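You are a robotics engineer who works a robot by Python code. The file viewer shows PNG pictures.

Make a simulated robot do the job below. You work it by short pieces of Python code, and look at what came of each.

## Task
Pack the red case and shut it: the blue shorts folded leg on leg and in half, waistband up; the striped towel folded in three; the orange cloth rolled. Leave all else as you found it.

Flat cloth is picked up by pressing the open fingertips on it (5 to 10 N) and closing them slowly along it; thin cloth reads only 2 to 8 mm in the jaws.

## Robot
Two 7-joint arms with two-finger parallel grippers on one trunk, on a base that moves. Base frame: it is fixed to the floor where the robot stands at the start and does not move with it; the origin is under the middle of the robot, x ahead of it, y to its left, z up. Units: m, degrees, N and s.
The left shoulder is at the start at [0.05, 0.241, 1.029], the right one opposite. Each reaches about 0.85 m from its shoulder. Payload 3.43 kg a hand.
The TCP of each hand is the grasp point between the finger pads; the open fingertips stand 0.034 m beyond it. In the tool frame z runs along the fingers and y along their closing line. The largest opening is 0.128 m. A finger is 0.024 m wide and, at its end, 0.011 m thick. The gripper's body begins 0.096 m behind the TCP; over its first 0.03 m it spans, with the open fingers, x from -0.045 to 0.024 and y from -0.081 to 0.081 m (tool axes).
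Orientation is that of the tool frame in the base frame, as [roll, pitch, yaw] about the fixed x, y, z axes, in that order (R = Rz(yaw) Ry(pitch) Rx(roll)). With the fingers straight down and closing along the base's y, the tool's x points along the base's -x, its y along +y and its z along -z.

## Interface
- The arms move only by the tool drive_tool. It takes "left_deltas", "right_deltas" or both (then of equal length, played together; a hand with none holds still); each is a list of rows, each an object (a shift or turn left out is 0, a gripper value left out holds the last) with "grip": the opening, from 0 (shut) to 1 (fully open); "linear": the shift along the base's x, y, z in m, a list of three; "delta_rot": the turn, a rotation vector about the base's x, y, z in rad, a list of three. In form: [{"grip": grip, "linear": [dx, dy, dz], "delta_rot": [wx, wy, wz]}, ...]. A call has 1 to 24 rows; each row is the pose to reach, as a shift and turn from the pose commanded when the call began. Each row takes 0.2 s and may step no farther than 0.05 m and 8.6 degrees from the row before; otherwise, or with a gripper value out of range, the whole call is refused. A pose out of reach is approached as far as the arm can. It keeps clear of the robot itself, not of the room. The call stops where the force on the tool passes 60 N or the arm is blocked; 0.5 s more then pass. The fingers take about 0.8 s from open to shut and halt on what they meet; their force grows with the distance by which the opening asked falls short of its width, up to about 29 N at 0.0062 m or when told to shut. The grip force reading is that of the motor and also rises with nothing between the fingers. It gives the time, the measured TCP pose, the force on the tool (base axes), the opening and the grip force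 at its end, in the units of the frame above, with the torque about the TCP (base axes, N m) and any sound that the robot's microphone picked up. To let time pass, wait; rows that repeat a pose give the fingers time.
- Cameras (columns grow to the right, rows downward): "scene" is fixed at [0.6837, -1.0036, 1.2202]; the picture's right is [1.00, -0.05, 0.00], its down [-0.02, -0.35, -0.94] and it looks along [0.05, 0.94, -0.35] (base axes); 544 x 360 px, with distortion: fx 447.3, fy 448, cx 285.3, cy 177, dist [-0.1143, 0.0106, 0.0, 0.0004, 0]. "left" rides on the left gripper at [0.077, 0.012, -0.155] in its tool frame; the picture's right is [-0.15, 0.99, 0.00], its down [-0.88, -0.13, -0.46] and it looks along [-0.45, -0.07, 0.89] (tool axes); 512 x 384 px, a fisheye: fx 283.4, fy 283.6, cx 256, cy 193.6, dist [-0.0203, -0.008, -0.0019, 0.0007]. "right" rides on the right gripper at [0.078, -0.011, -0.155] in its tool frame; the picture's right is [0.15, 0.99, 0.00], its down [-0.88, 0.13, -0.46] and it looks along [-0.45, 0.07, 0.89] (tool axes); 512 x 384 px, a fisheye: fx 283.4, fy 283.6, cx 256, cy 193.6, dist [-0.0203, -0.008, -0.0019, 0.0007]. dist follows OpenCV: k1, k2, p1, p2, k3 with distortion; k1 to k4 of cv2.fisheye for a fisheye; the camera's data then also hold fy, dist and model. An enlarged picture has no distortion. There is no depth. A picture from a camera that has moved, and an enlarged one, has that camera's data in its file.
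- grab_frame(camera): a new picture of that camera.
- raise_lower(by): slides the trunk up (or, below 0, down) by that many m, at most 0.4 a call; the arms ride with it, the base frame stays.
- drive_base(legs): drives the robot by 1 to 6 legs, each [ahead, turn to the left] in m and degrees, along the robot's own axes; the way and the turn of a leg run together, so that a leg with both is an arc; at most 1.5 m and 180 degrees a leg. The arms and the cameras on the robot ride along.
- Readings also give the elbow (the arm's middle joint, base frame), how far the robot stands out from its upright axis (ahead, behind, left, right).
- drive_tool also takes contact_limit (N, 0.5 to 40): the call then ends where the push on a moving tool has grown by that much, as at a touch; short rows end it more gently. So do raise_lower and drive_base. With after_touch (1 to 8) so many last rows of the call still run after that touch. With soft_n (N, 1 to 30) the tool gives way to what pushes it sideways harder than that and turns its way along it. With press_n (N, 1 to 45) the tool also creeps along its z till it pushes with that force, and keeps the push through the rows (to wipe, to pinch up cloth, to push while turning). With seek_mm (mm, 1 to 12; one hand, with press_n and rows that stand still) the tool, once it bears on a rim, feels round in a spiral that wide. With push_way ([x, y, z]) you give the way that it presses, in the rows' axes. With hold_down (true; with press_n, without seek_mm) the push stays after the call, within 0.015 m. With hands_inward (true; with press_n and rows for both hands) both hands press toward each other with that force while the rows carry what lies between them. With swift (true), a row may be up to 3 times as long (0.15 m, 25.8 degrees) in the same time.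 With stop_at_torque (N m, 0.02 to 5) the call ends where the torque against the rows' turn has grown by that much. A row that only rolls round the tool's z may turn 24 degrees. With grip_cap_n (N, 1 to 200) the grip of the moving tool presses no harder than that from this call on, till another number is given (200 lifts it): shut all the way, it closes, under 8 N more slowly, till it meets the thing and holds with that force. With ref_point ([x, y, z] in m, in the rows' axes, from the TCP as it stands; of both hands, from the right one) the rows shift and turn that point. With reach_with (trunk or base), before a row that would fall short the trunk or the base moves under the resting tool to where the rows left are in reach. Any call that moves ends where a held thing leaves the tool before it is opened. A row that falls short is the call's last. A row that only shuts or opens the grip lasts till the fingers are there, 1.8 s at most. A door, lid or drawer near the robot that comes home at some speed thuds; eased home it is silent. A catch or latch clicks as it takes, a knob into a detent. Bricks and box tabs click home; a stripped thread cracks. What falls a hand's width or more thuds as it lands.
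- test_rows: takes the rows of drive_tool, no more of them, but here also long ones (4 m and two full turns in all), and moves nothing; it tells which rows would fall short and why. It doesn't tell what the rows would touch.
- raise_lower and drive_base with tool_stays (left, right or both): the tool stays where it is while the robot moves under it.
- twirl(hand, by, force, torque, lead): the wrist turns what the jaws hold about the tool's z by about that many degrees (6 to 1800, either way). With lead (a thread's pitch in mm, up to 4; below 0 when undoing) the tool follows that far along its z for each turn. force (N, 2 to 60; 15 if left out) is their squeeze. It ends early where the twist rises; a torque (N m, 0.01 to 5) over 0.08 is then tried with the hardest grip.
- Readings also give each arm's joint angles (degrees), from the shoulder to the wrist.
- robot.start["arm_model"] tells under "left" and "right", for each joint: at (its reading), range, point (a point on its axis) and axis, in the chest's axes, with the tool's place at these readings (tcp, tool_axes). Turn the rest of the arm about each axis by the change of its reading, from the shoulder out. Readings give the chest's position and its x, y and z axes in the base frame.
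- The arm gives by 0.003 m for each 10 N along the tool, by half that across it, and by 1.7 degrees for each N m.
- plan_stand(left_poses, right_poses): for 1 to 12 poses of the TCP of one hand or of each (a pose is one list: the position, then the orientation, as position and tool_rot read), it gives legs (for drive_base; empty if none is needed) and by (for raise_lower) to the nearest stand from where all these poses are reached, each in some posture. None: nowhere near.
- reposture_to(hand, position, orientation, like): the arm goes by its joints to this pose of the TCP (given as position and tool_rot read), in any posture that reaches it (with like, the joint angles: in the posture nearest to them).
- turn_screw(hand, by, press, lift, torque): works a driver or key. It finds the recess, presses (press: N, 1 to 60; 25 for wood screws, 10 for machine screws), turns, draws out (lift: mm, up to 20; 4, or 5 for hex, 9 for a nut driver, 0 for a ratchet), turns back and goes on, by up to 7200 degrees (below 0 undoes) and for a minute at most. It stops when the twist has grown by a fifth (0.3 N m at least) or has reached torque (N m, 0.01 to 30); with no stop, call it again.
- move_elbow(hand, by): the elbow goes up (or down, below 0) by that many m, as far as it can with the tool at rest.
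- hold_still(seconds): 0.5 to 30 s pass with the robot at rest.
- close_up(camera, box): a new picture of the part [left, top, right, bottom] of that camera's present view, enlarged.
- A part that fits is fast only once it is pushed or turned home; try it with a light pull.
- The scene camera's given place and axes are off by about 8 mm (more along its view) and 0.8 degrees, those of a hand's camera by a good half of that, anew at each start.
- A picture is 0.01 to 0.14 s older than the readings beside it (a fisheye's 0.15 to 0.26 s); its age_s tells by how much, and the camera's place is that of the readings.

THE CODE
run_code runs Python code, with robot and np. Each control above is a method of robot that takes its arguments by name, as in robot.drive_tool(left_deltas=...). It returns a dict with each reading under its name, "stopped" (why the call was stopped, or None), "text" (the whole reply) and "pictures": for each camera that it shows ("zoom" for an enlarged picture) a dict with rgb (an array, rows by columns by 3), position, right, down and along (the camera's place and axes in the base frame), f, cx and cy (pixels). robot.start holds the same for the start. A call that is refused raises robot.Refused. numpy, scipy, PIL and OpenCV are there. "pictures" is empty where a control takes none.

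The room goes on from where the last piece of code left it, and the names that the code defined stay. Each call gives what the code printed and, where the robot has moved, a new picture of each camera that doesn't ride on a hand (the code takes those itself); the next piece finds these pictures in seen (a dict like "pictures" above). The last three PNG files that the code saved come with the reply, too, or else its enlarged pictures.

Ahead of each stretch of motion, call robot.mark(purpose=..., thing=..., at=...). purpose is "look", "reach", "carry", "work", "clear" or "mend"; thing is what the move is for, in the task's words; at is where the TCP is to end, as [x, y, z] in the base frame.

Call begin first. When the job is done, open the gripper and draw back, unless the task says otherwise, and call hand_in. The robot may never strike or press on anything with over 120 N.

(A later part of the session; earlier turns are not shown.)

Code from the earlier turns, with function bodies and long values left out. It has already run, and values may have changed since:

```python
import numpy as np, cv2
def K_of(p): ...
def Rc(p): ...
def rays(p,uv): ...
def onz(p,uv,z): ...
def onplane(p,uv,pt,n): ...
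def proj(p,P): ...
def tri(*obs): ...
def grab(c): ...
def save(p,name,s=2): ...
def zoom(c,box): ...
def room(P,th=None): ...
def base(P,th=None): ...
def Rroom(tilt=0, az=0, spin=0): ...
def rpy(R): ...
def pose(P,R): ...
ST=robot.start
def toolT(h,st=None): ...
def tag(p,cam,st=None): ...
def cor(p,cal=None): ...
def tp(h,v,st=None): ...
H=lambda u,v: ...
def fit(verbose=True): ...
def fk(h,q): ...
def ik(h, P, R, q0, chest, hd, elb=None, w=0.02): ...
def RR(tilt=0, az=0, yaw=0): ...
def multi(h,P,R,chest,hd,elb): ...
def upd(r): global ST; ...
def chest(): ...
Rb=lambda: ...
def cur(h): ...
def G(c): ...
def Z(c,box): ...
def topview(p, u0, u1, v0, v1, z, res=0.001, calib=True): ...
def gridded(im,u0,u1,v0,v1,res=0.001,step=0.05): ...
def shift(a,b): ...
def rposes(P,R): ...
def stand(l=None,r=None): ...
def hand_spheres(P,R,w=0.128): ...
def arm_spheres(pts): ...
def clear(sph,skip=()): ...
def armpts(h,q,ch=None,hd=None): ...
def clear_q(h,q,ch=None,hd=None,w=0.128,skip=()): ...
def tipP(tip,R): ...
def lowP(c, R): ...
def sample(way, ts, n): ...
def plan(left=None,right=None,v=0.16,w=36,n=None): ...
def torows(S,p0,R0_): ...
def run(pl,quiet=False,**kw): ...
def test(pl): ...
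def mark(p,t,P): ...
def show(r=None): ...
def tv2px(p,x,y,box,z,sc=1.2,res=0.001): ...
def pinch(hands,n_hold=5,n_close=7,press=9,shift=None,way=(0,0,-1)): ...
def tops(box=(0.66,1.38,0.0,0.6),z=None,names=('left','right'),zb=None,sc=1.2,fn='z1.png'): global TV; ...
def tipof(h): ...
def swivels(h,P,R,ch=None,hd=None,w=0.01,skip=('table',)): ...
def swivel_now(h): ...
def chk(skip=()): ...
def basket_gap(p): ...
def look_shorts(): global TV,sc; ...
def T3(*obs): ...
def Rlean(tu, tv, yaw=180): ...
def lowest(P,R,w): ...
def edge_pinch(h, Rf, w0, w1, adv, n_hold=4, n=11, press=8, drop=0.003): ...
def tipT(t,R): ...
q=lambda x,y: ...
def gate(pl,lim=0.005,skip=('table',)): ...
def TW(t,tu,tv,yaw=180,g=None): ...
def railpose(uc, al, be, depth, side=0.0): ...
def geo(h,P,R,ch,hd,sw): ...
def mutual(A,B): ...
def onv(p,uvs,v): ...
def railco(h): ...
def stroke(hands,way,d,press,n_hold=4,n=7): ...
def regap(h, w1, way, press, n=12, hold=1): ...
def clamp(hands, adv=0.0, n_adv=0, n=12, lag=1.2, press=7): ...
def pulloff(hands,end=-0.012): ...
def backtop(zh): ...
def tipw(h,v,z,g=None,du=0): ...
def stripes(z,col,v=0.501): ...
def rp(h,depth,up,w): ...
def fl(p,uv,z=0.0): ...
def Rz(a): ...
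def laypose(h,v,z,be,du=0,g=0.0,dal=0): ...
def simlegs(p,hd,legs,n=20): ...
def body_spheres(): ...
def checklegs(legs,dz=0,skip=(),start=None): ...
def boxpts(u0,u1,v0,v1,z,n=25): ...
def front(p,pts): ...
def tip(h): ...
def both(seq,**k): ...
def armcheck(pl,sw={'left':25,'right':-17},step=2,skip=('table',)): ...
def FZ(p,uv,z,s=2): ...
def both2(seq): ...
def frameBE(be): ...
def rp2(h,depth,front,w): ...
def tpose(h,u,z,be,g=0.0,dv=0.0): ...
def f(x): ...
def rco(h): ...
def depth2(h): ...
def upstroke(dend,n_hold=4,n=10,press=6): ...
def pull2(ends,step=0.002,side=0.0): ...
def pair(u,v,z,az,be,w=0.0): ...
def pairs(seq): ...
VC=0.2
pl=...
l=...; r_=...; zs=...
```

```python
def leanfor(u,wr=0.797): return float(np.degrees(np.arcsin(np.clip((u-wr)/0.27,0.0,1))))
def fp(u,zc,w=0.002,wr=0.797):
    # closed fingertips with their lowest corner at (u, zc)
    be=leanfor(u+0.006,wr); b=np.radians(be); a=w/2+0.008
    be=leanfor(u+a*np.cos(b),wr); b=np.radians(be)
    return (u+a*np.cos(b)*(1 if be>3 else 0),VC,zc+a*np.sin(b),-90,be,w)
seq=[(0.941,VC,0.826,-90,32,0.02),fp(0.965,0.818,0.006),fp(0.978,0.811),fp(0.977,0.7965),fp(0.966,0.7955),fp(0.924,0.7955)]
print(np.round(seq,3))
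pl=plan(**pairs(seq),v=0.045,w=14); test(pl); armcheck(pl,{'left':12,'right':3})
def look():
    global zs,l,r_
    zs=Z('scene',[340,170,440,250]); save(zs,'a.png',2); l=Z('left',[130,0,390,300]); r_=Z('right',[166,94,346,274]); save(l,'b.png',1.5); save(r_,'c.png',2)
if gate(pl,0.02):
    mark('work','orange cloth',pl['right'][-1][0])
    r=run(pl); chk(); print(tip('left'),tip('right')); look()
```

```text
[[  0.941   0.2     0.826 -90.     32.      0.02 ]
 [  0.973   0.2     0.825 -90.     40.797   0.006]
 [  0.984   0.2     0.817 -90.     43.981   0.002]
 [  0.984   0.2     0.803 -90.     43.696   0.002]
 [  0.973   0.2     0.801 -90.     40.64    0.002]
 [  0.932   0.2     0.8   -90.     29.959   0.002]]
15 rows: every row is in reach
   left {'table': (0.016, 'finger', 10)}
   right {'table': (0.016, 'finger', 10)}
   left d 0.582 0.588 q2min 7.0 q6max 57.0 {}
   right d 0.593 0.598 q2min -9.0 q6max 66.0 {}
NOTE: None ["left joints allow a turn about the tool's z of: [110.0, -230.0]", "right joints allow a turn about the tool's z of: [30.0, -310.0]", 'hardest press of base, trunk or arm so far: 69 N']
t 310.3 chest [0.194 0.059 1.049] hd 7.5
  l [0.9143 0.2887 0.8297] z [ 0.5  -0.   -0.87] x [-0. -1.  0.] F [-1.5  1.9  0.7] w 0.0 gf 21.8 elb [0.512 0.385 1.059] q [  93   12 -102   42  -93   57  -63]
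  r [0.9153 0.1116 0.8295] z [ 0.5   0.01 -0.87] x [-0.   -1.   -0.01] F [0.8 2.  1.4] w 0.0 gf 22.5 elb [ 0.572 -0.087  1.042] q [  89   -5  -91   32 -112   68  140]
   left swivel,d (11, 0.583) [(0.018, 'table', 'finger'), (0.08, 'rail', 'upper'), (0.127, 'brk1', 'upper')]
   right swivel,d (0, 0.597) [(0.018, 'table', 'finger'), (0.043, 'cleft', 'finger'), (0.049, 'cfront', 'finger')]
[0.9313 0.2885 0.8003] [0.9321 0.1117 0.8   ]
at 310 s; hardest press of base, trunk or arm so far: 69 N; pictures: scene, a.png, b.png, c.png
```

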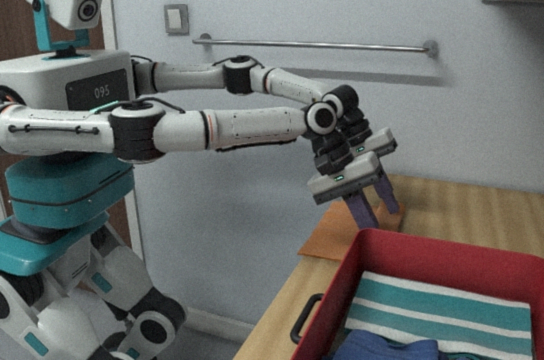

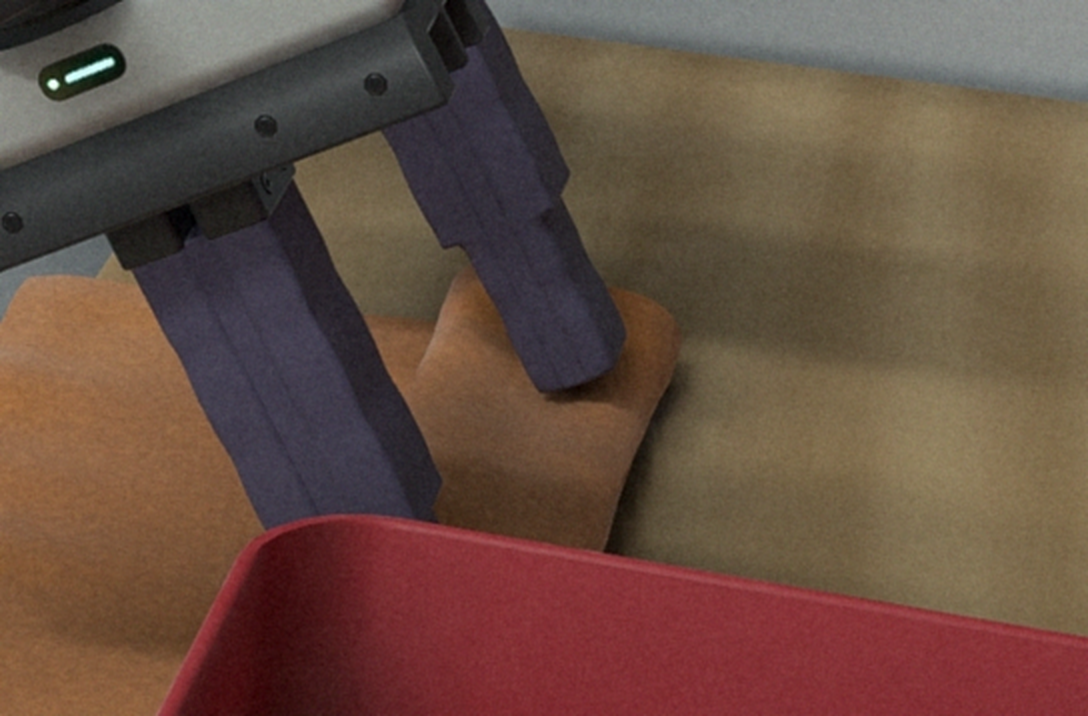

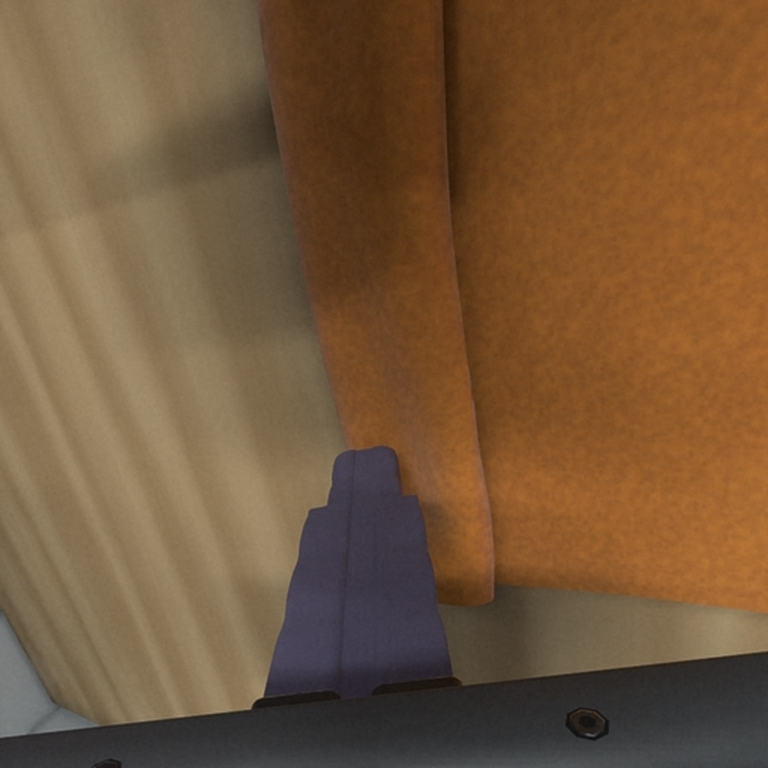

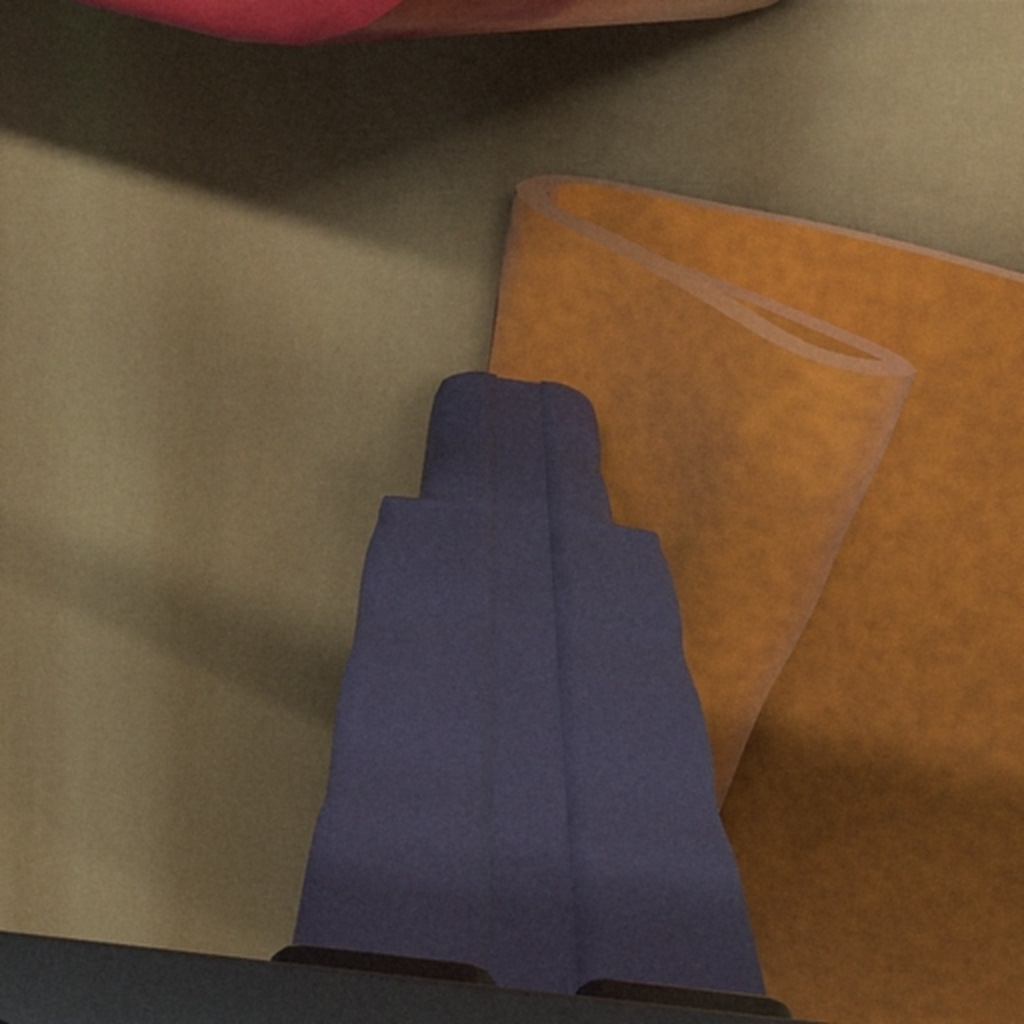

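```python
p,R,pts=armpts('left',ST['left_joint angles']); print(min(clear([(a+[0,0,dz],r0,n) for a,r0,n in arm_spheres(pts)])[0] for dz in np.linspace(0,0.175,12)))
mark('clear','orange cloth',cur('right')[0]+[0,0,0.175])
r=robot.raise_lower(by=0.175); show(r); chk()
zs=Z('scene',[290,170,440,280]); save(zs,'a.png',2); r_=Z('right',[186,94,366,274]); save(r_,'c.png',2); l=Z('left',[120,20,400,300]); save(l,'b.png',2)
```

```text
(0.064, 'rail', 'upper')
NOTE: None ['hardest press of base, trunk or arm so far: 69 N']
t 313.1 chest [0.194 0.058 1.223] hd 7.5
  l [0.9142 0.2882 1.0041] z [ 0.5  -0.   -0.87] x [-0. -1.  0.] F [-0.7  2.9  0. ] w 0.0 gf 21.6 elb [0.512 0.385 1.236] q [  93   12 -103   42  -92   56  -63]
  r [0.9151 0.1117 1.0039] z [ 0.49  0.   -0.87] x [-0.   -1.   -0.01] F [0.4 1.5 1.3] w 0.0 gf 21.9 elb [ 0.572 -0.087  1.217] q [  89   -5  -92   32 -111   68  140]
   left swivel,d (13, 0.583) [(0.099, 'rail', 'upper'), (0.135, 'brk1', 'upper'), (0.151, 'wall', 'upper')]
   right swivel,d (1, 0.597) [(0.108, 'cleft', 'finger'), (0.114, 'cfront', 'finger'), (0.167, 'shelf', 'body')]
at 313 s; hardest press of base, trunk or arm so far: 69 N; pictures: scene, a.png, c.png, b.png
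```

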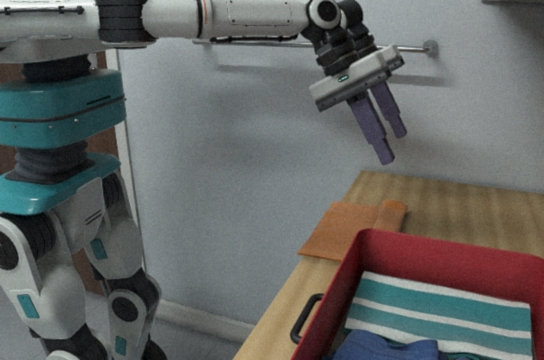

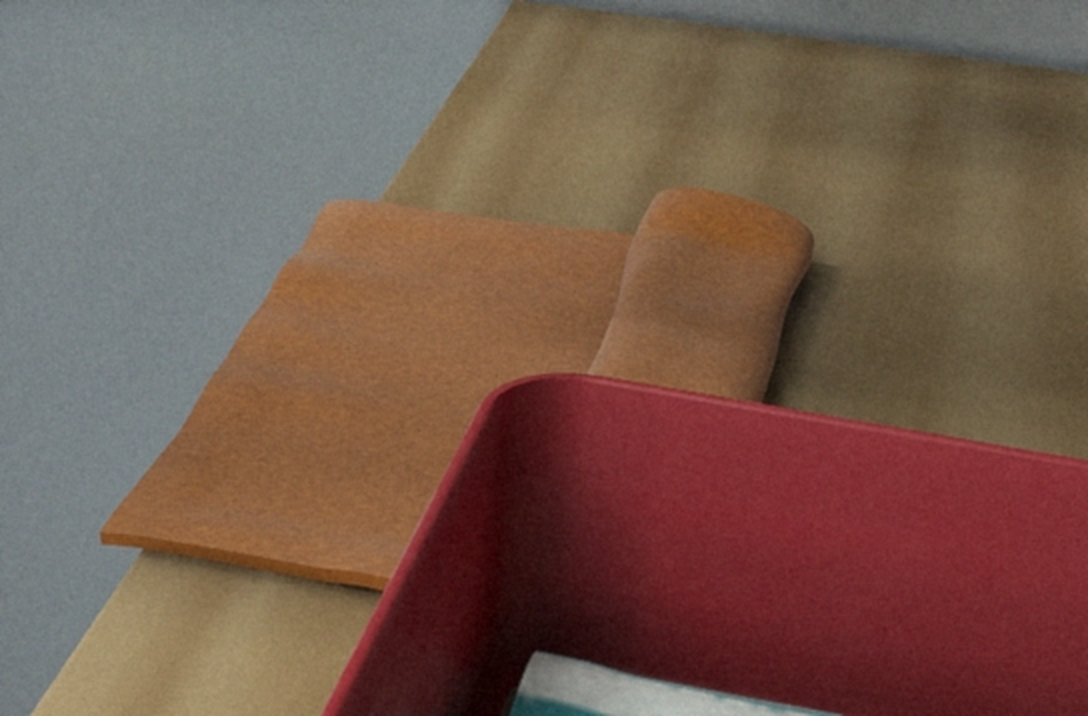

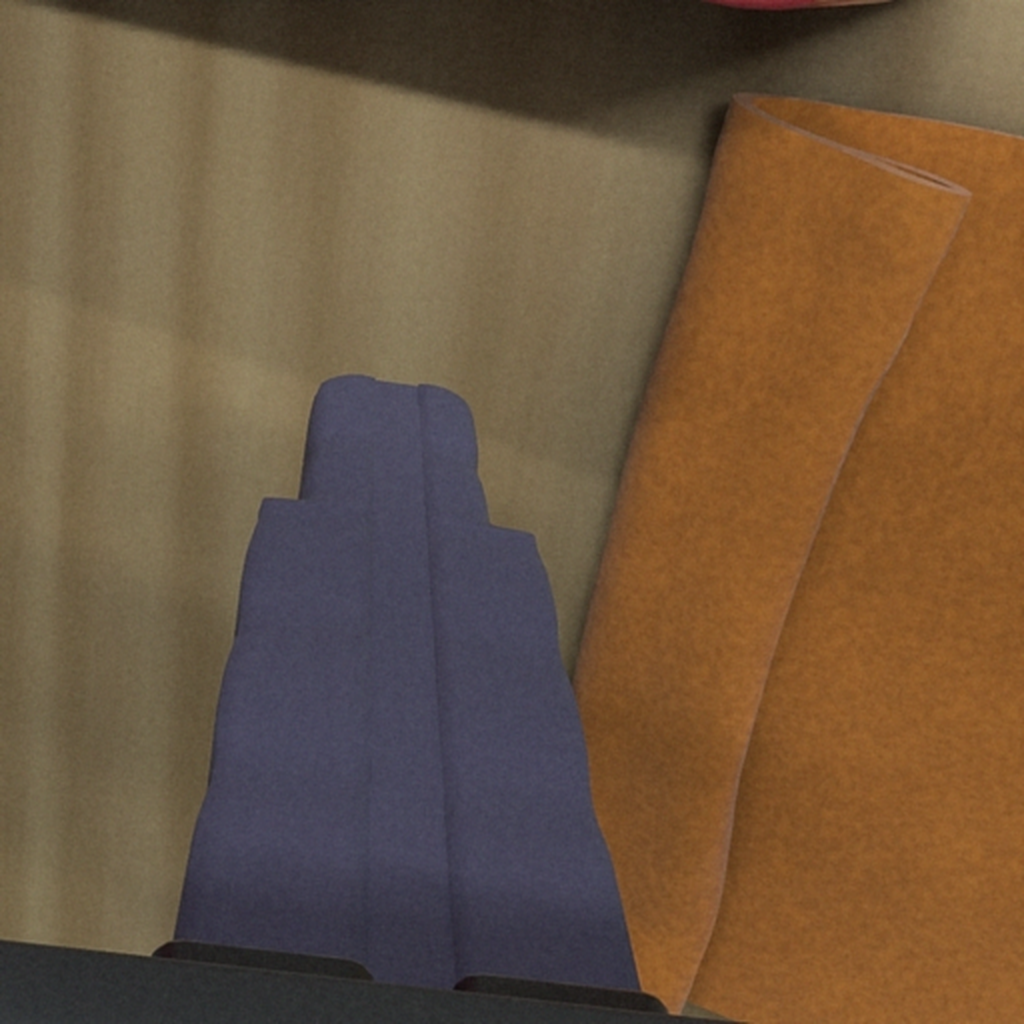

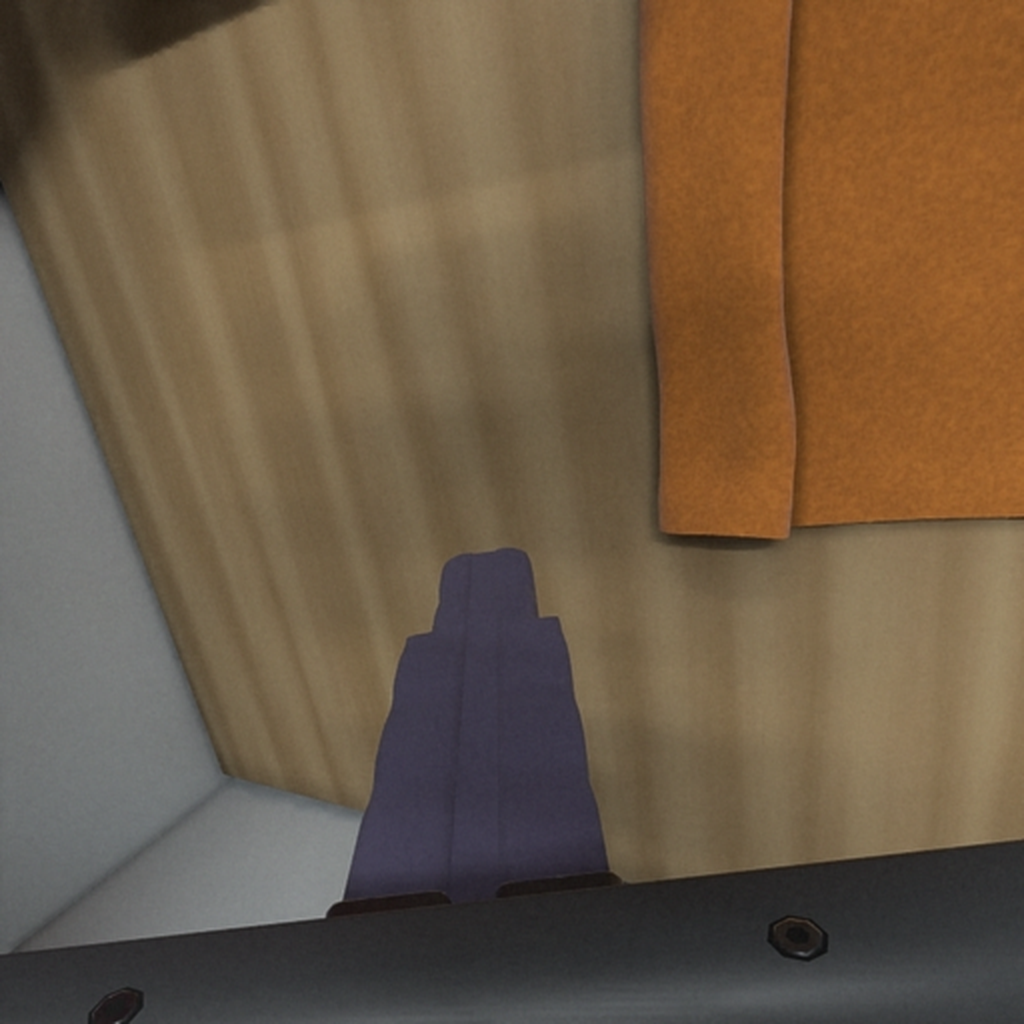

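```python
rw=Z('right',[200,60,440,300]); lw=Z('left',[230,0,470,240])
box=(0.74,1.0,0.04,0.37)
ims=[gridded(topview(p,*box,0.79,res=0.0005),*box,res=0.0005,step=0.02) for p in (rw,lw)]
save(np.hstack(ims),'a.png',1)
```

```text
at 313 s; hardest press of base, trunk or arm so far: 69 N; pictures: a.png
```

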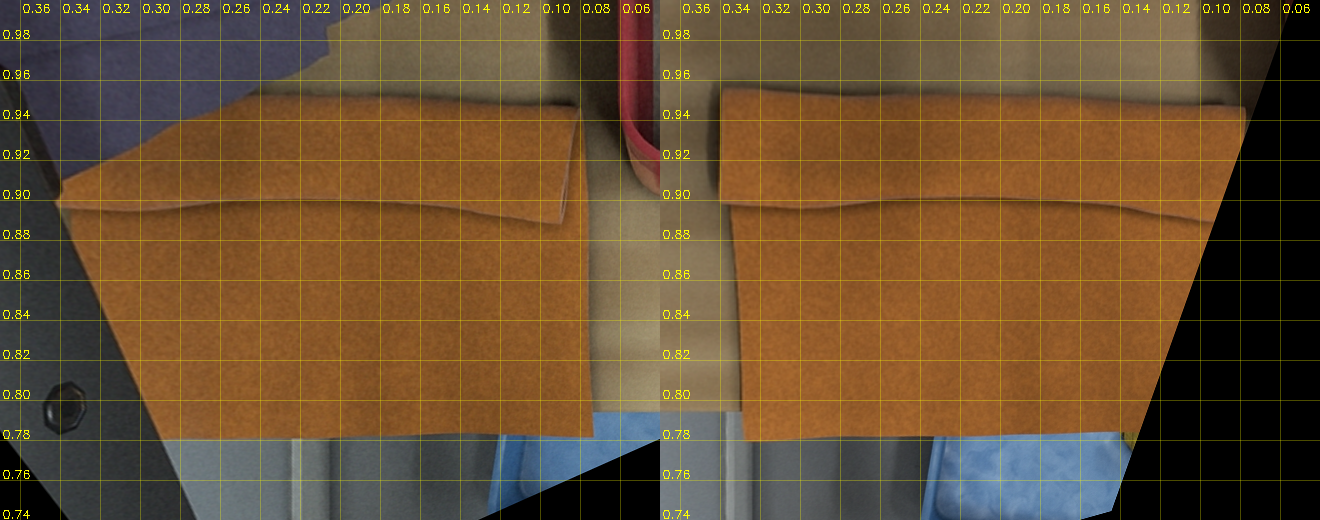

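```python
c,hd=chest(); Rl=cur('left')[1]
def wp(W,R,g=0.3): return (np.array(W)+0.236*R[:,2],R,g)
pl=plan(left=[wp([0.69,0.275,1.24],Rl),wp([0.59,0.215,1.27],Rl)],v=0.16); test(pl); armcheck(pl,{'left':14})
pR,RR_,ptsR=armpts('right',ST['right_joint angles']); SR=arm_spheres(ptsR)+hand_spheres(pR,RR_,0.01)
print('mutual',min(mutual(hand_spheres(P,R,0.04)+arm_spheres(geo('left',P,R,c,hd,14)[3]),SR) for P,R,g in pl['left']))
PL,RL,_=pl['left'][-1]
def vpose(u,v,z,be,w,yaw=-90):
    R=Rz(yaw)@Rlean(0,be,180); return (np.array([u,v,z])-0.034*R[:,2],R,w/0.128)
for hh in (7.5,20,35,50,60,66):
    d,q2,q6,pts=geo('left',PL,RL,c,hh,14); s='l d %.3f q2 %.0f q6 %.0f %s'%(d,q2,q6,clear(arm_spheres(pts))[0]); SL=arm_spheres(pts)+hand_spheres(PL,RL,0.04)
    d,q2,q6,pts=geo('right',pR,RR_,c,hh,-5); s+=' | r stay d %.3f q6 %.0f'%(d,q6)
    for u,z,be in((0.945,0.781,-8),(0.86,0.80,25)):
        P,R,_=vpose(u,0.208,z,be,0.03); d,q2,q6,pts=geo('right',P,R,c,hh,-5); s+=' | r d %.3f q2 %.0f q6 %.0f mut %.3f'%(d,q2,q6,mutual(SL,arm_spheres(pts)+hand_spheres(P,R,0.03)))
    print(hh,s)
```

```text
8 rows: every row is in reach
   left {}
   left d 0.391 0.563 q2min 13.0 q6max 71.0 {'wall': (0.05, 'upper', 6)}
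mutual 0.03010550500659369
7.5 l d 0.391 q2 29 q6 71 (0.054, 'wall', 'upper') | r stay d 0.597 q6 68 | r d 0.823 q2 -20 q6 85 mut 0.064 | r d 0.632 q2 -30 q6 55 mut -0.044
20 l d 0.443 q2 12 q6 68 (0.077, 'wall', 'upper') | r stay d 0.543 q6 75 | r d 0.771 q2 -8 q6 84 mut 0.057 | r d 0.583 q2 -2 q6 63 mut -0.044
35 l d 0.501 q2 -8 q6 65 (0.115, 'brk1', 'upper') | r stay d 0.480 q6 79 | r d 0.710 q2 7 q6 83 mut 0.049 | r d 0.522 q2 26 q6 70 mut -0.044
50 l d 0.552 q2 -28 q6 62 (0.142, 'brk1', 'upper') | r stay d 0.424 q6 82 | r d 0.655 q2 24 q6 82 mut 0.029 | r d 0.464 q2 51 q6 73 mut -0.044
60 l d 0.582 q2 -43 q6 62 (0.179, 'brk1', 'upper') | r stay d 0.394 q6 82 | r d 0.625 q2 36 q6 81 mut 0.014 | r d 0.430 q2 64 q6 74 mut -0.044
66 l d 0.598 q2 -52 q6 62 (0.211, 'brk1', 'upper') | r stay d 0.380 q6 81 | r d 0.610 q2 47 q6 81 mut 0.013 | r d 0.412 q2 69 q6 74 mut -0.044
at 313 s; hardest press of base, trunk or arm so far: 69 N; pictures: scene
```

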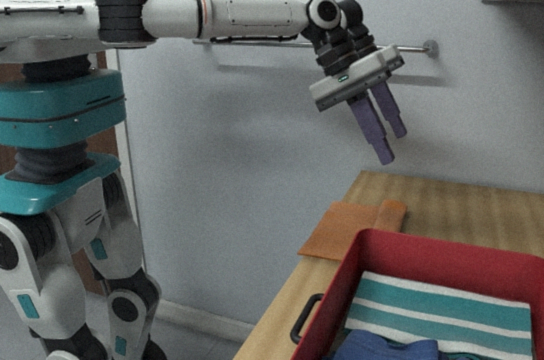

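```python
def rel(a,l_,z): return np.array([c[0],c[1],0])+Rz(hd)@np.array([a,l_,z])
best=[]
for a,lf,z,be,yaw in ((0.34,0.0,1.38,20,-90),(0.33,0.0,1.38,25,-60),(0.32,0.0,1.36,25,-50),(0.31,0.01,1.36,25,-45),(0.33,-0.02,1.40,25,-50)):
    R=Rz(yaw)@Rlean(0,be,180); W=rel(a,lf,z); pk=wp(W,R)
    pl=plan(left=[wp([0.68,0.265,1.27],Rl),pk],v=0.18,w=40)
    mu=min(mutual(hand_spheres(P,R,0.04)+arm_spheres(geo('left',P,R,c,hd,20)[3]),SR) for P,R,g in pl['left'])
    d,q2,q6,pts=geo('left',pk[0],R,c,hd,20); S=arm_spheres(pts)+hand_spheres(pk[0],R,0.04); worst=(9,); mu2=9
    for hh in np.linspace(hd,75,15):
        T=Rz(hh-hd); X=[(T@(x-[c[0],c[1],0])+[c[0],c[1],0],r0,n) for x,r0,n in S]; worst=min(worst,clear(X)[0])
        mu2=min(mu2,mutual(X,arm_spheres(geo('right',pR,RR_,c,hh,-5)[3])+hand_spheres(pR,RR_,0.01)))
    print(a,lf,z,be,yaw,'d %.3f q2 %.0f q6 %.0f'%(d,q2,q6),'mutual %.3f %.3f'%(mu,mu2),worst,gate(pl,0.02)); armcheck(pl,{'left':16})
```

```text
0.34 0.0 1.38 20 -90 d 0.408 q2 12 q6 87 mutual 0.027 0.045 (0.002, 'rail', 'finger') True
   left d 0.404 0.563 q2min 12.0 q6max 90.0 {}
0.33 0.0 1.38 25 -60 d 0.401 q2 12 q6 99 mutual 0.026 0.067 (-0.001, 'brk1', 'finger') True
   left d 0.399 0.563 q2min 12.0 q6max 102.0 {}
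0.32 0.0 1.36 25 -50 d 0.387 q2 12 q6 101 mutual 0.026 0.060 (0.006, 'rail', 'finger') True
   left d 0.387 0.563 q2min 12.0 q6max 104.0 {}
0.31 0.01 1.36 25 -45 d 0.374 q2 14 q6 103 mutual 0.025 0.074 (0.02, 'rail', 'finger') True
   left d 0.374 0.563 q2min 13.0 q6max 106.0 {}
0.33 -0.02 1.4 25 -50 d 0.422 q2 8 q6 105 mutual 0.027 0.076 (0.014, 'brk1', 'finger') True
   left d 0.41 0.562 q2min 8.0 q6max 108.0 {}
at 313 s; hardest press of base, trunk or arm so far: 69 N; pictures: scene
```

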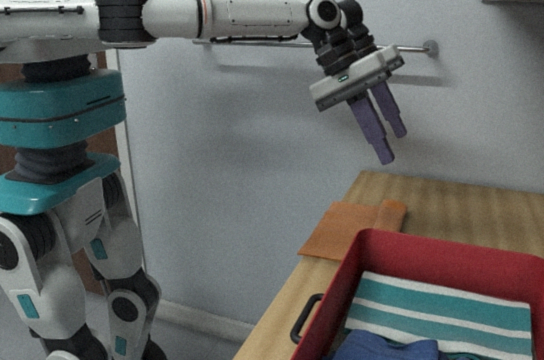

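```python
a,lf,z,be,yaw=0.335,-0.005,1.36,6,-90
R=Rz(yaw)@Rlean(0,be,180); W=rel(a,lf,z); pk=wp(W,R)
pl=plan(left=[wp([0.68,0.27,1.27],Rl),pk],v=0.18,w=40)
mu=min(mutual(hand_spheres(P,R_,0.04)+arm_spheres(geo('left',P,R_,c,hd,20)[3]),SR) for P,R_,g in pl['left'])
d,q2,q6,pts=geo('left',pk[0],R,c,hd,20); S=arm_spheres(pts)+hand_spheres(pk[0],R,0.04); worst=(9,)
for hh in np.linspace(hd,75,15):
    T=Rz(hh-hd); X=[(T@(x-[c[0],c[1],0])+[c[0],c[1],0],r0,n) for x,r0,n in S]; worst=min(worst,clear(X)[0])
print('d %.3f q2 %.0f q6 %.0f'%(d,q2,q6),'mutual %.3f'%mu,worst); armcheck(pl,{'left':16})
if worst[0]>0.035 and mu>0.015 and gate(pl,0.02):
    mark('clear','orange cloth',pk[0])
    r=run(pl); chk()
    p,R,pts=armpts('left',ST['left_joint angles']); S=arm_spheres(pts)+hand_spheres(p,R,0.04); worst=(9,)
    for hh in np.linspace(hd,75,25):
        T=Rz(hh-hd); X=[(T@(x-[c[0],c[1],0])+[c[0],c[1],0],r0,n) for x,r0,n in S]; worst=min(worst,clear(X)[0]+(hh,))
    print('turn',worst)
```

```text
d 0.401 q2 11 q6 88 mutual 0.028 (0.044, 'wall', 'upper')
   left d 0.398 0.563 q2min 11.0 q6max 91.0 {'wall': (0.059, 'upper', 4)}
NOTE: None ["left joints allow a turn about the tool's z of: [170.0, -230.0]", 'hardest press of base, trunk or arm so far: 69 N']
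t 316.2 chest [0.194 0.059 1.225] hd 7.5
  l [0.5504 0.0969 1.1254] z [ 0.1   0.   -0.99] x [ 0. -1. -0.] F [-0.9  1.6  0.7] w 0.0378 gf 0.0 elb [0.472 0.392 1.372] q [119  14 -94 106 -68  85  -6]
  r [0.9151 0.1119 1.0043] z [ 0.49  0.   -0.87] x [-0.   -1.   -0.01] F [0.3 1.9 1.5] w 0.0 gf 21.5 elb [ 0.572 -0.087  1.218] q [  89   -5  -92   32 -111   68  140]
   left swivel,d (21, 0.4) [(0.145, 'wall', 'upper'), (0.161, 'brk1', 'upper'), (0.164, 'rail', 'upper')]
   right swivel,d (1, 0.597) [(0.109, 'cleft', 'finger'), (0.114, 'cfront', 'finger'), (0.167, 'shelf', 'body')]
turn (0.045, 'wall', 'upper', np.float64(46.86302448114863))
at 316 s; hardest press of base, trunk or arm so far: 69 N; pictures: scene
```

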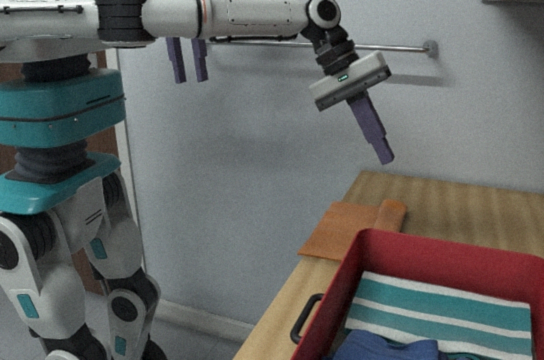

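```python
mark('reach','orange cloth',vpose(0.945,0.208,0.83,-6,0.03)[0])
r=robot.drive_base(legs=[[0,64]],tool_stays='right'); show(r); chk(); c,hd=chest(); print(basket_gap(c[:2]))
```

```text
NOTE: None ['hardest press of base, trunk or arm so far: 69 N']
t 326.0 chest [0.194 0.059 1.226] hd 71.7
  l [0.3128 0.3981 1.1258] z [ 0.05  0.09 -0.99] x [ 0.9  -0.43  0.  ] F [-1.9 -0.5  1.1] w 0.0378 gf 0.1 elb [0.011 0.453 1.373] q [119  14 -94 106 -68  85  -7]
  r [0.915  0.1191 1.0043] z [ 0.49  0.01 -0.87] x [ 0.01 -1.   -0.  ] F [0.4 1.1 2.3] w 0.0 gf 21.4 elb [ 0.683 -0.161  1.217] q [  94  114  -96  113 -120   79  164]
   left swivel,d (21, 0.4) [(0.068, 'rail', 'finger'), (0.076, 'brk1', 'finger'), (0.083, 'wall', 'upper')]
   right swivel,d (0, 0.37) [(0.11, 'cleft', 'finger'), (0.116, 'cfront', 'finger'), (0.167, 'shelf', 'body')]
0.2927
at 326 s; hardest press of base, trunk or arm so far: 69 N; pictures: scene
```

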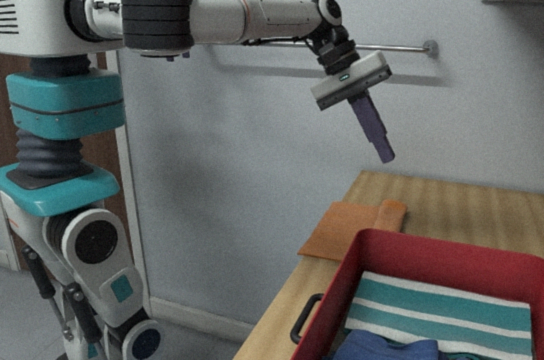

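```python
VR=0.209
pl=plan(right=[vpose(0.94,0.19,0.89,8,0.031),vpose(0.9425,VR,0.83,-6,0.031),vpose(0.9425,VR,0.812,-6,0.031)],v=0.12,w=32); test(pl); armcheck(pl,{'right':-3})
if gate(pl,0.02):
    mark('reach','orange cloth',pl['right'][-1][0])
    r=run(pl); chk(); print(tip('right'))
    zs=Z('scene',[350,170,440,240]); save(zs,'a.png',2); r_=Z('right',[136,0,376,270]); save(r_,'c.png',2)
    print(FZ(r_,[[400,500]],0.79))
    save(gridded(topview(r_,*box,0.79,res=0.0005),*box,res=0.0005,step=0.02),'b.png',1)
```

```text
8 rows: every row is in reach
   right {'table': (0.031, 'finger', 7)}
   right d 0.39 0.58 q2min 67.0 q6max 84.0 {}
NOTE: None ["right joints allow a turn about the tool's z of: [40.0, -300.0]", 'hardest press of base, trunk or arm so far: 69 N']
t 328.0 chest [0.194 0.059 1.226] hd 71.7
  l [0.3127 0.3983 1.1258] z [ 0.05  0.09 -0.99] x [ 0.9  -0.43  0.  ] F [-1.7 -0.9  2.5] w 0.0378 gf 0.1 elb [0.011 0.453 1.373] q [119  14 -94 106 -68  85  -7]
  r [0.9461 0.2086 0.8453] z [-0.11  0.   -0.99] x [ 0. -1. -0.] F [-0.5  0.8  1.5] w 0.0308 gf 0.0 elb [0.747 0.043 1.192] q [  75   72 -105   44  -67   72  128]
   left swivel,d (21, 0.399) [(0.068, 'rail', 'finger'), (0.075, 'brk1', 'finger'), (0.083, 'wall', 'upper')]
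   right swivel,d (26, 0.581) [(0.031, 'table', 'finger'), (0.128, 'cleft', 'cam'), (0.142, 'cfront', 'finger')]
[0.9425 0.2086 0.8115]
[[0.9714 0.1687 0.79  ]]
at 328 s; hardest press of base, trunk or arm so far: 69 N; pictures: scene, a.png, c.png, b.png
```

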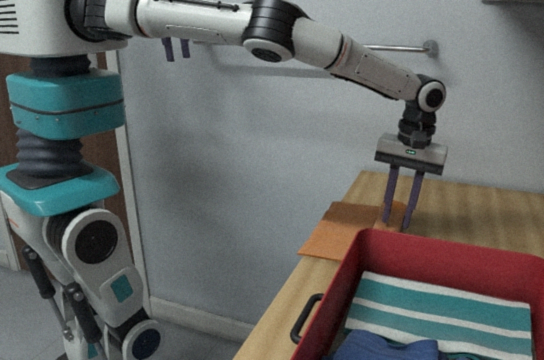

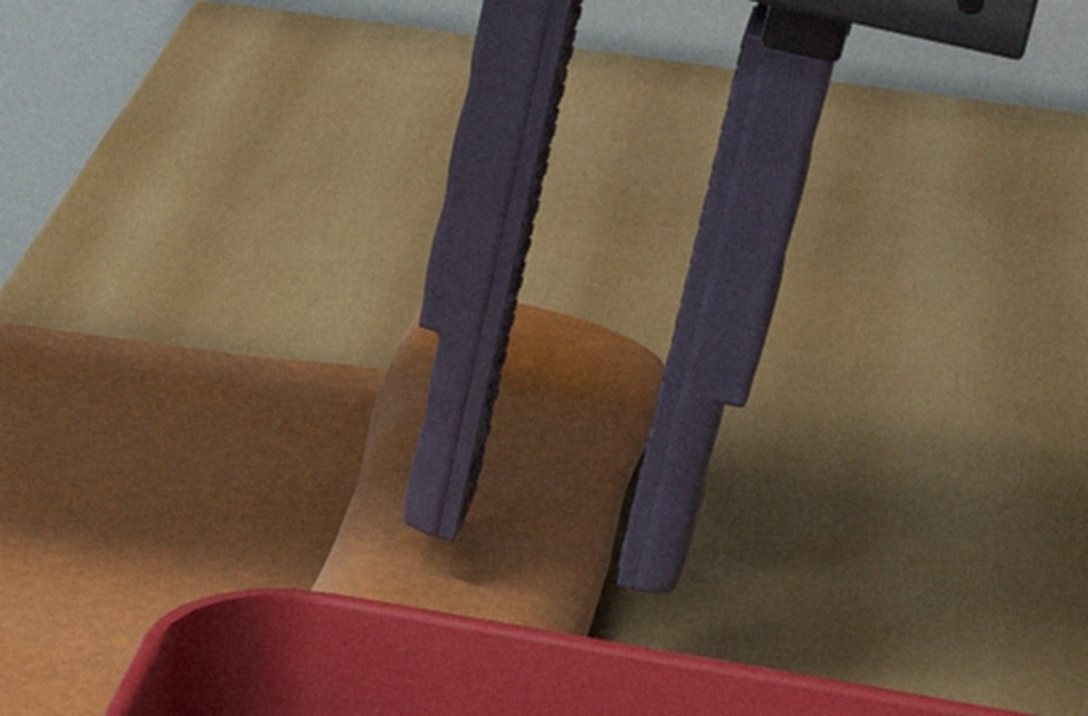

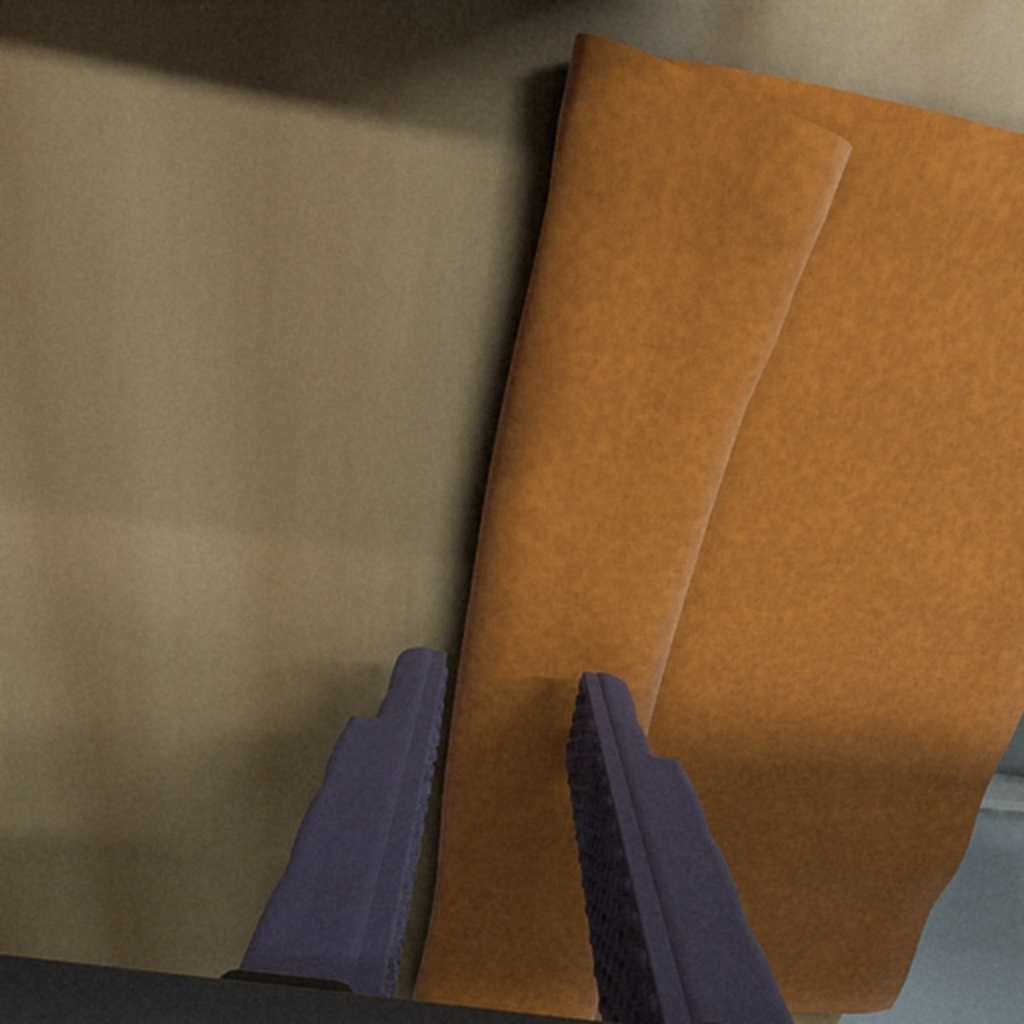

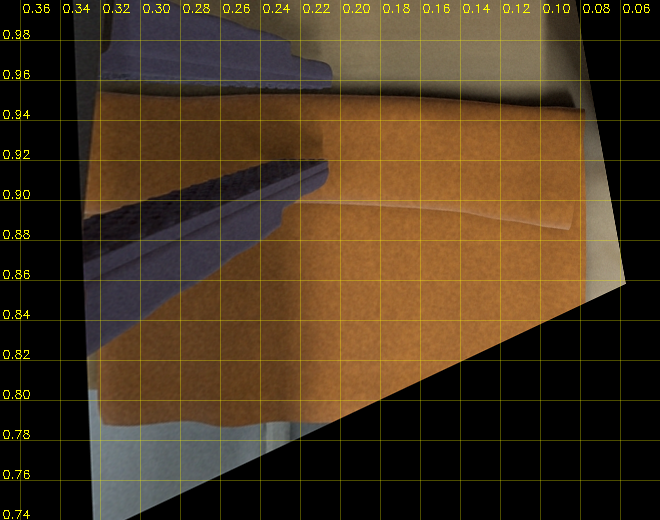

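```python
pl=plan(right=[vpose(0.943,VR,0.7865,-6,0.031)],v=0.05)
mark('reach','orange cloth',pl['right'][-1][0])
r=run(pl,quiet=True); print(tip('right'),room(ST['right_force'])[0].round(1))
if not r['stopped']:
    r=edge_pinch('right',lambda f:Rz(-90)@Rlean(0,-6-2.5*f,180),0.031,0.008,[-0.002,0,0],n_hold=4,n=9,press=8,drop=0.002)
    print(tip('right'))
    zs=Z('scene',[350,170,440,240]); save(zs,'a.png',2); r_=Z('right',[136,0,376,270]); save(r_,'c.png',2); save(Z('right',[216,130,296,230]),'b.png',1.5)
```

```text
[0.9427 0.2094 0.7881] [-0.3 -0.8  2.7]
NOTE: None ["right joints allow a turn about the tool's z of: [50.0, -290.0]", 'hardest press of base, trunk or arm so far: 69 N']
t 332.1 chest [0.193 0.058 1.226] hd 71.7
  l [0.3121 0.3981 1.1259] z [ 0.05  0.09 -0.99] x [ 0.9  -0.43  0.  ] F [-2.2 -0.4  1.8] w 0.0378 gf 0.1 elb [0.011 0.453 1.373] q [119  14 -94 106 -68  85  -7]
  r [0.9461 0.2095 0.8211] z [-0.14 -0.   -0.99] x [-0. -1.  0.] F [-0.1  1.3  8.1] w 0.0062 gf 21.1 elb [0.743 0.067 1.172] q [  69   67 -104   34  -61   72  123]
[0.9414 0.2094 0.7874]
at 332 s; hardest press of base, trunk or arm so far: 69 N; pictures: scene, a.png, c.png, b.png
```

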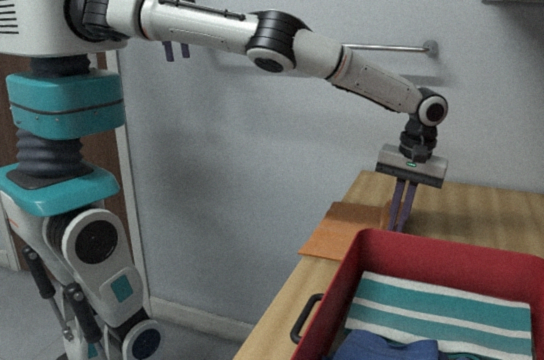

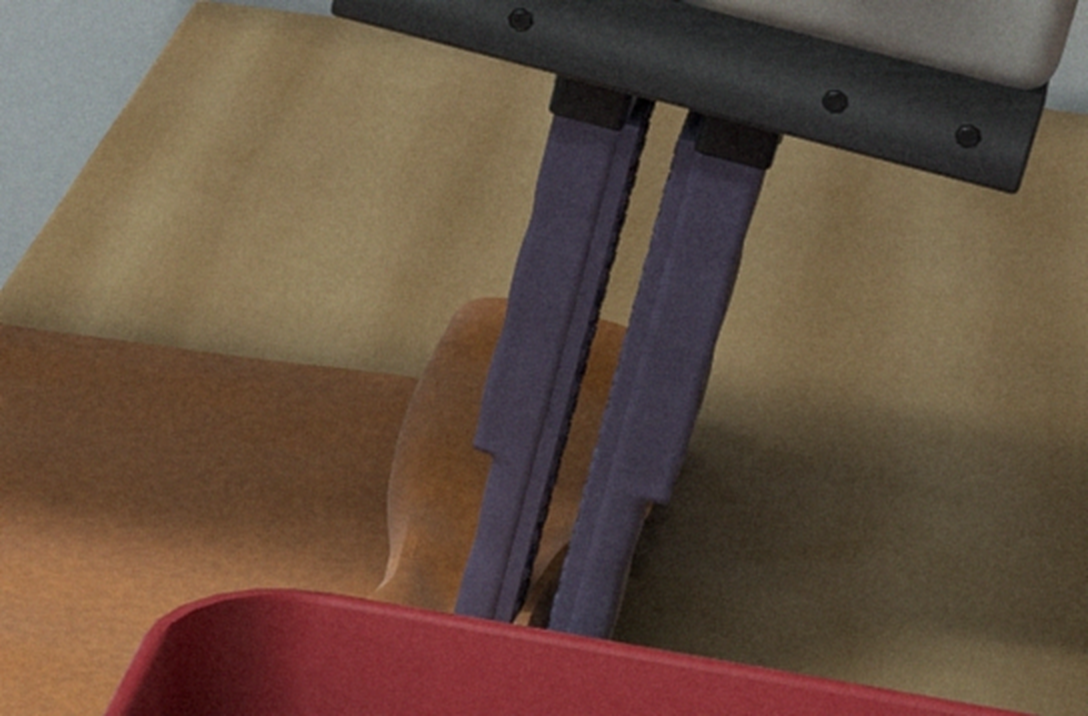

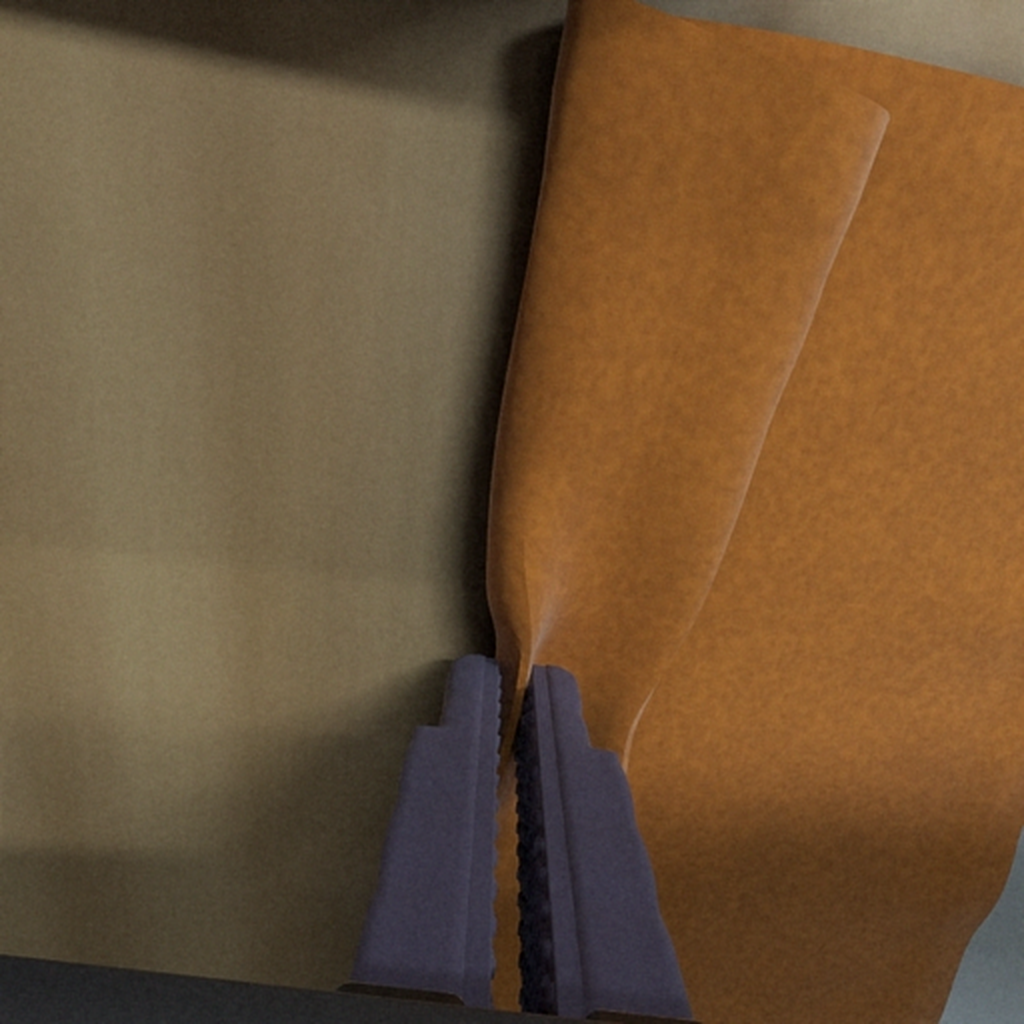

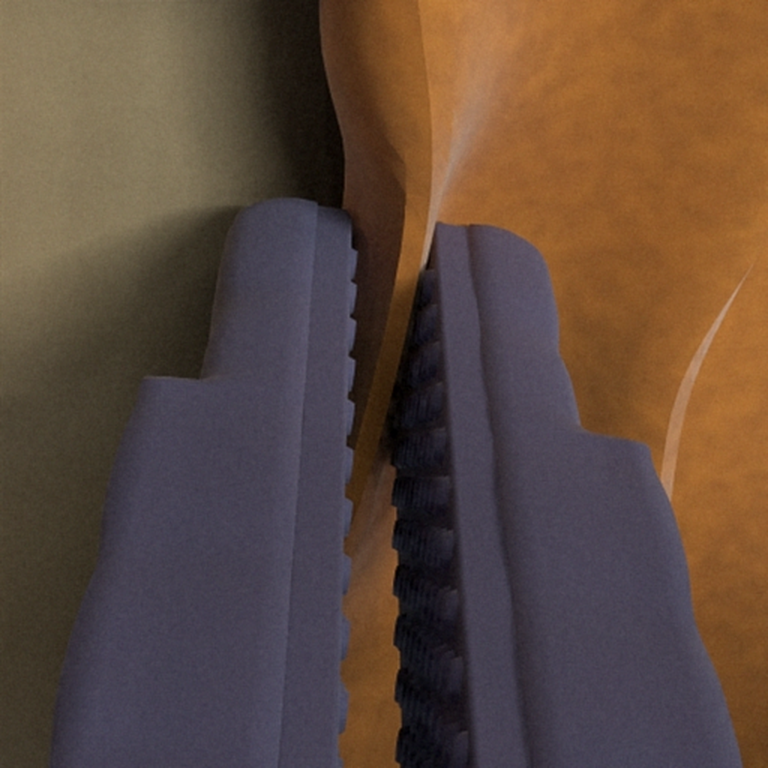

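```python
def look1(bs=(330,160,440,250)):
    global zs,r_
    zs=Z('scene',list(bs)); save(zs,'a.png',2); r_=Z('right',[126,0,386,280]); save(r_,'c.png',2)
pl=plan(right=[vpose(0.939,VR,0.805,-5,0),vpose(0.926,VR,0.823,0,0),vpose(0.903,VR,0.829,8,0)],v=0.05,w=18); test(pl); armcheck(pl,{'right':20})
if gate(pl,0.02):
    mark('work','orange cloth',pl['right'][-1][0])
    r=run(pl); print(tip('right')); look1()
```

```text
8 rows: every row is in reach
   right {'table': (0.014, 'finger', 0)}
   right d 0.482 0.588 q2min 66.0 q6max 75.0 {}
NOTE: None ["right joints allow a turn about the tool's z of: [10.0, -330.0]", 'hardest press of base, trunk or arm so far: 69 N']
t 334.2 chest [0.194 0.059 1.226] hd 71.7
  l [0.3127 0.3983 1.1257] z [ 0.05  0.09 -0.99] x [ 0.9  -0.43  0.  ] F [-2.6 -0.1  1.3] w 0.0378 gf 0.1 elb [0.011 0.453 1.373] q [119  14 -94 106 -68  85  -7]
  r [0.8977 0.2091 0.8596] z [ 0.13 -0.   -0.99] x [ 0. -1.  0.] F [0.8 0.6 2.1] w 0.0051 gf 18.6 elb [ 0.742 -0.035  1.216] q [  81   87 -106   83  -95   63  160]
[0.9021 0.209  0.8259]
at 334 s; hardest press of base, trunk or arm so far: 69 N; pictures: scene, a.png, c.png
```

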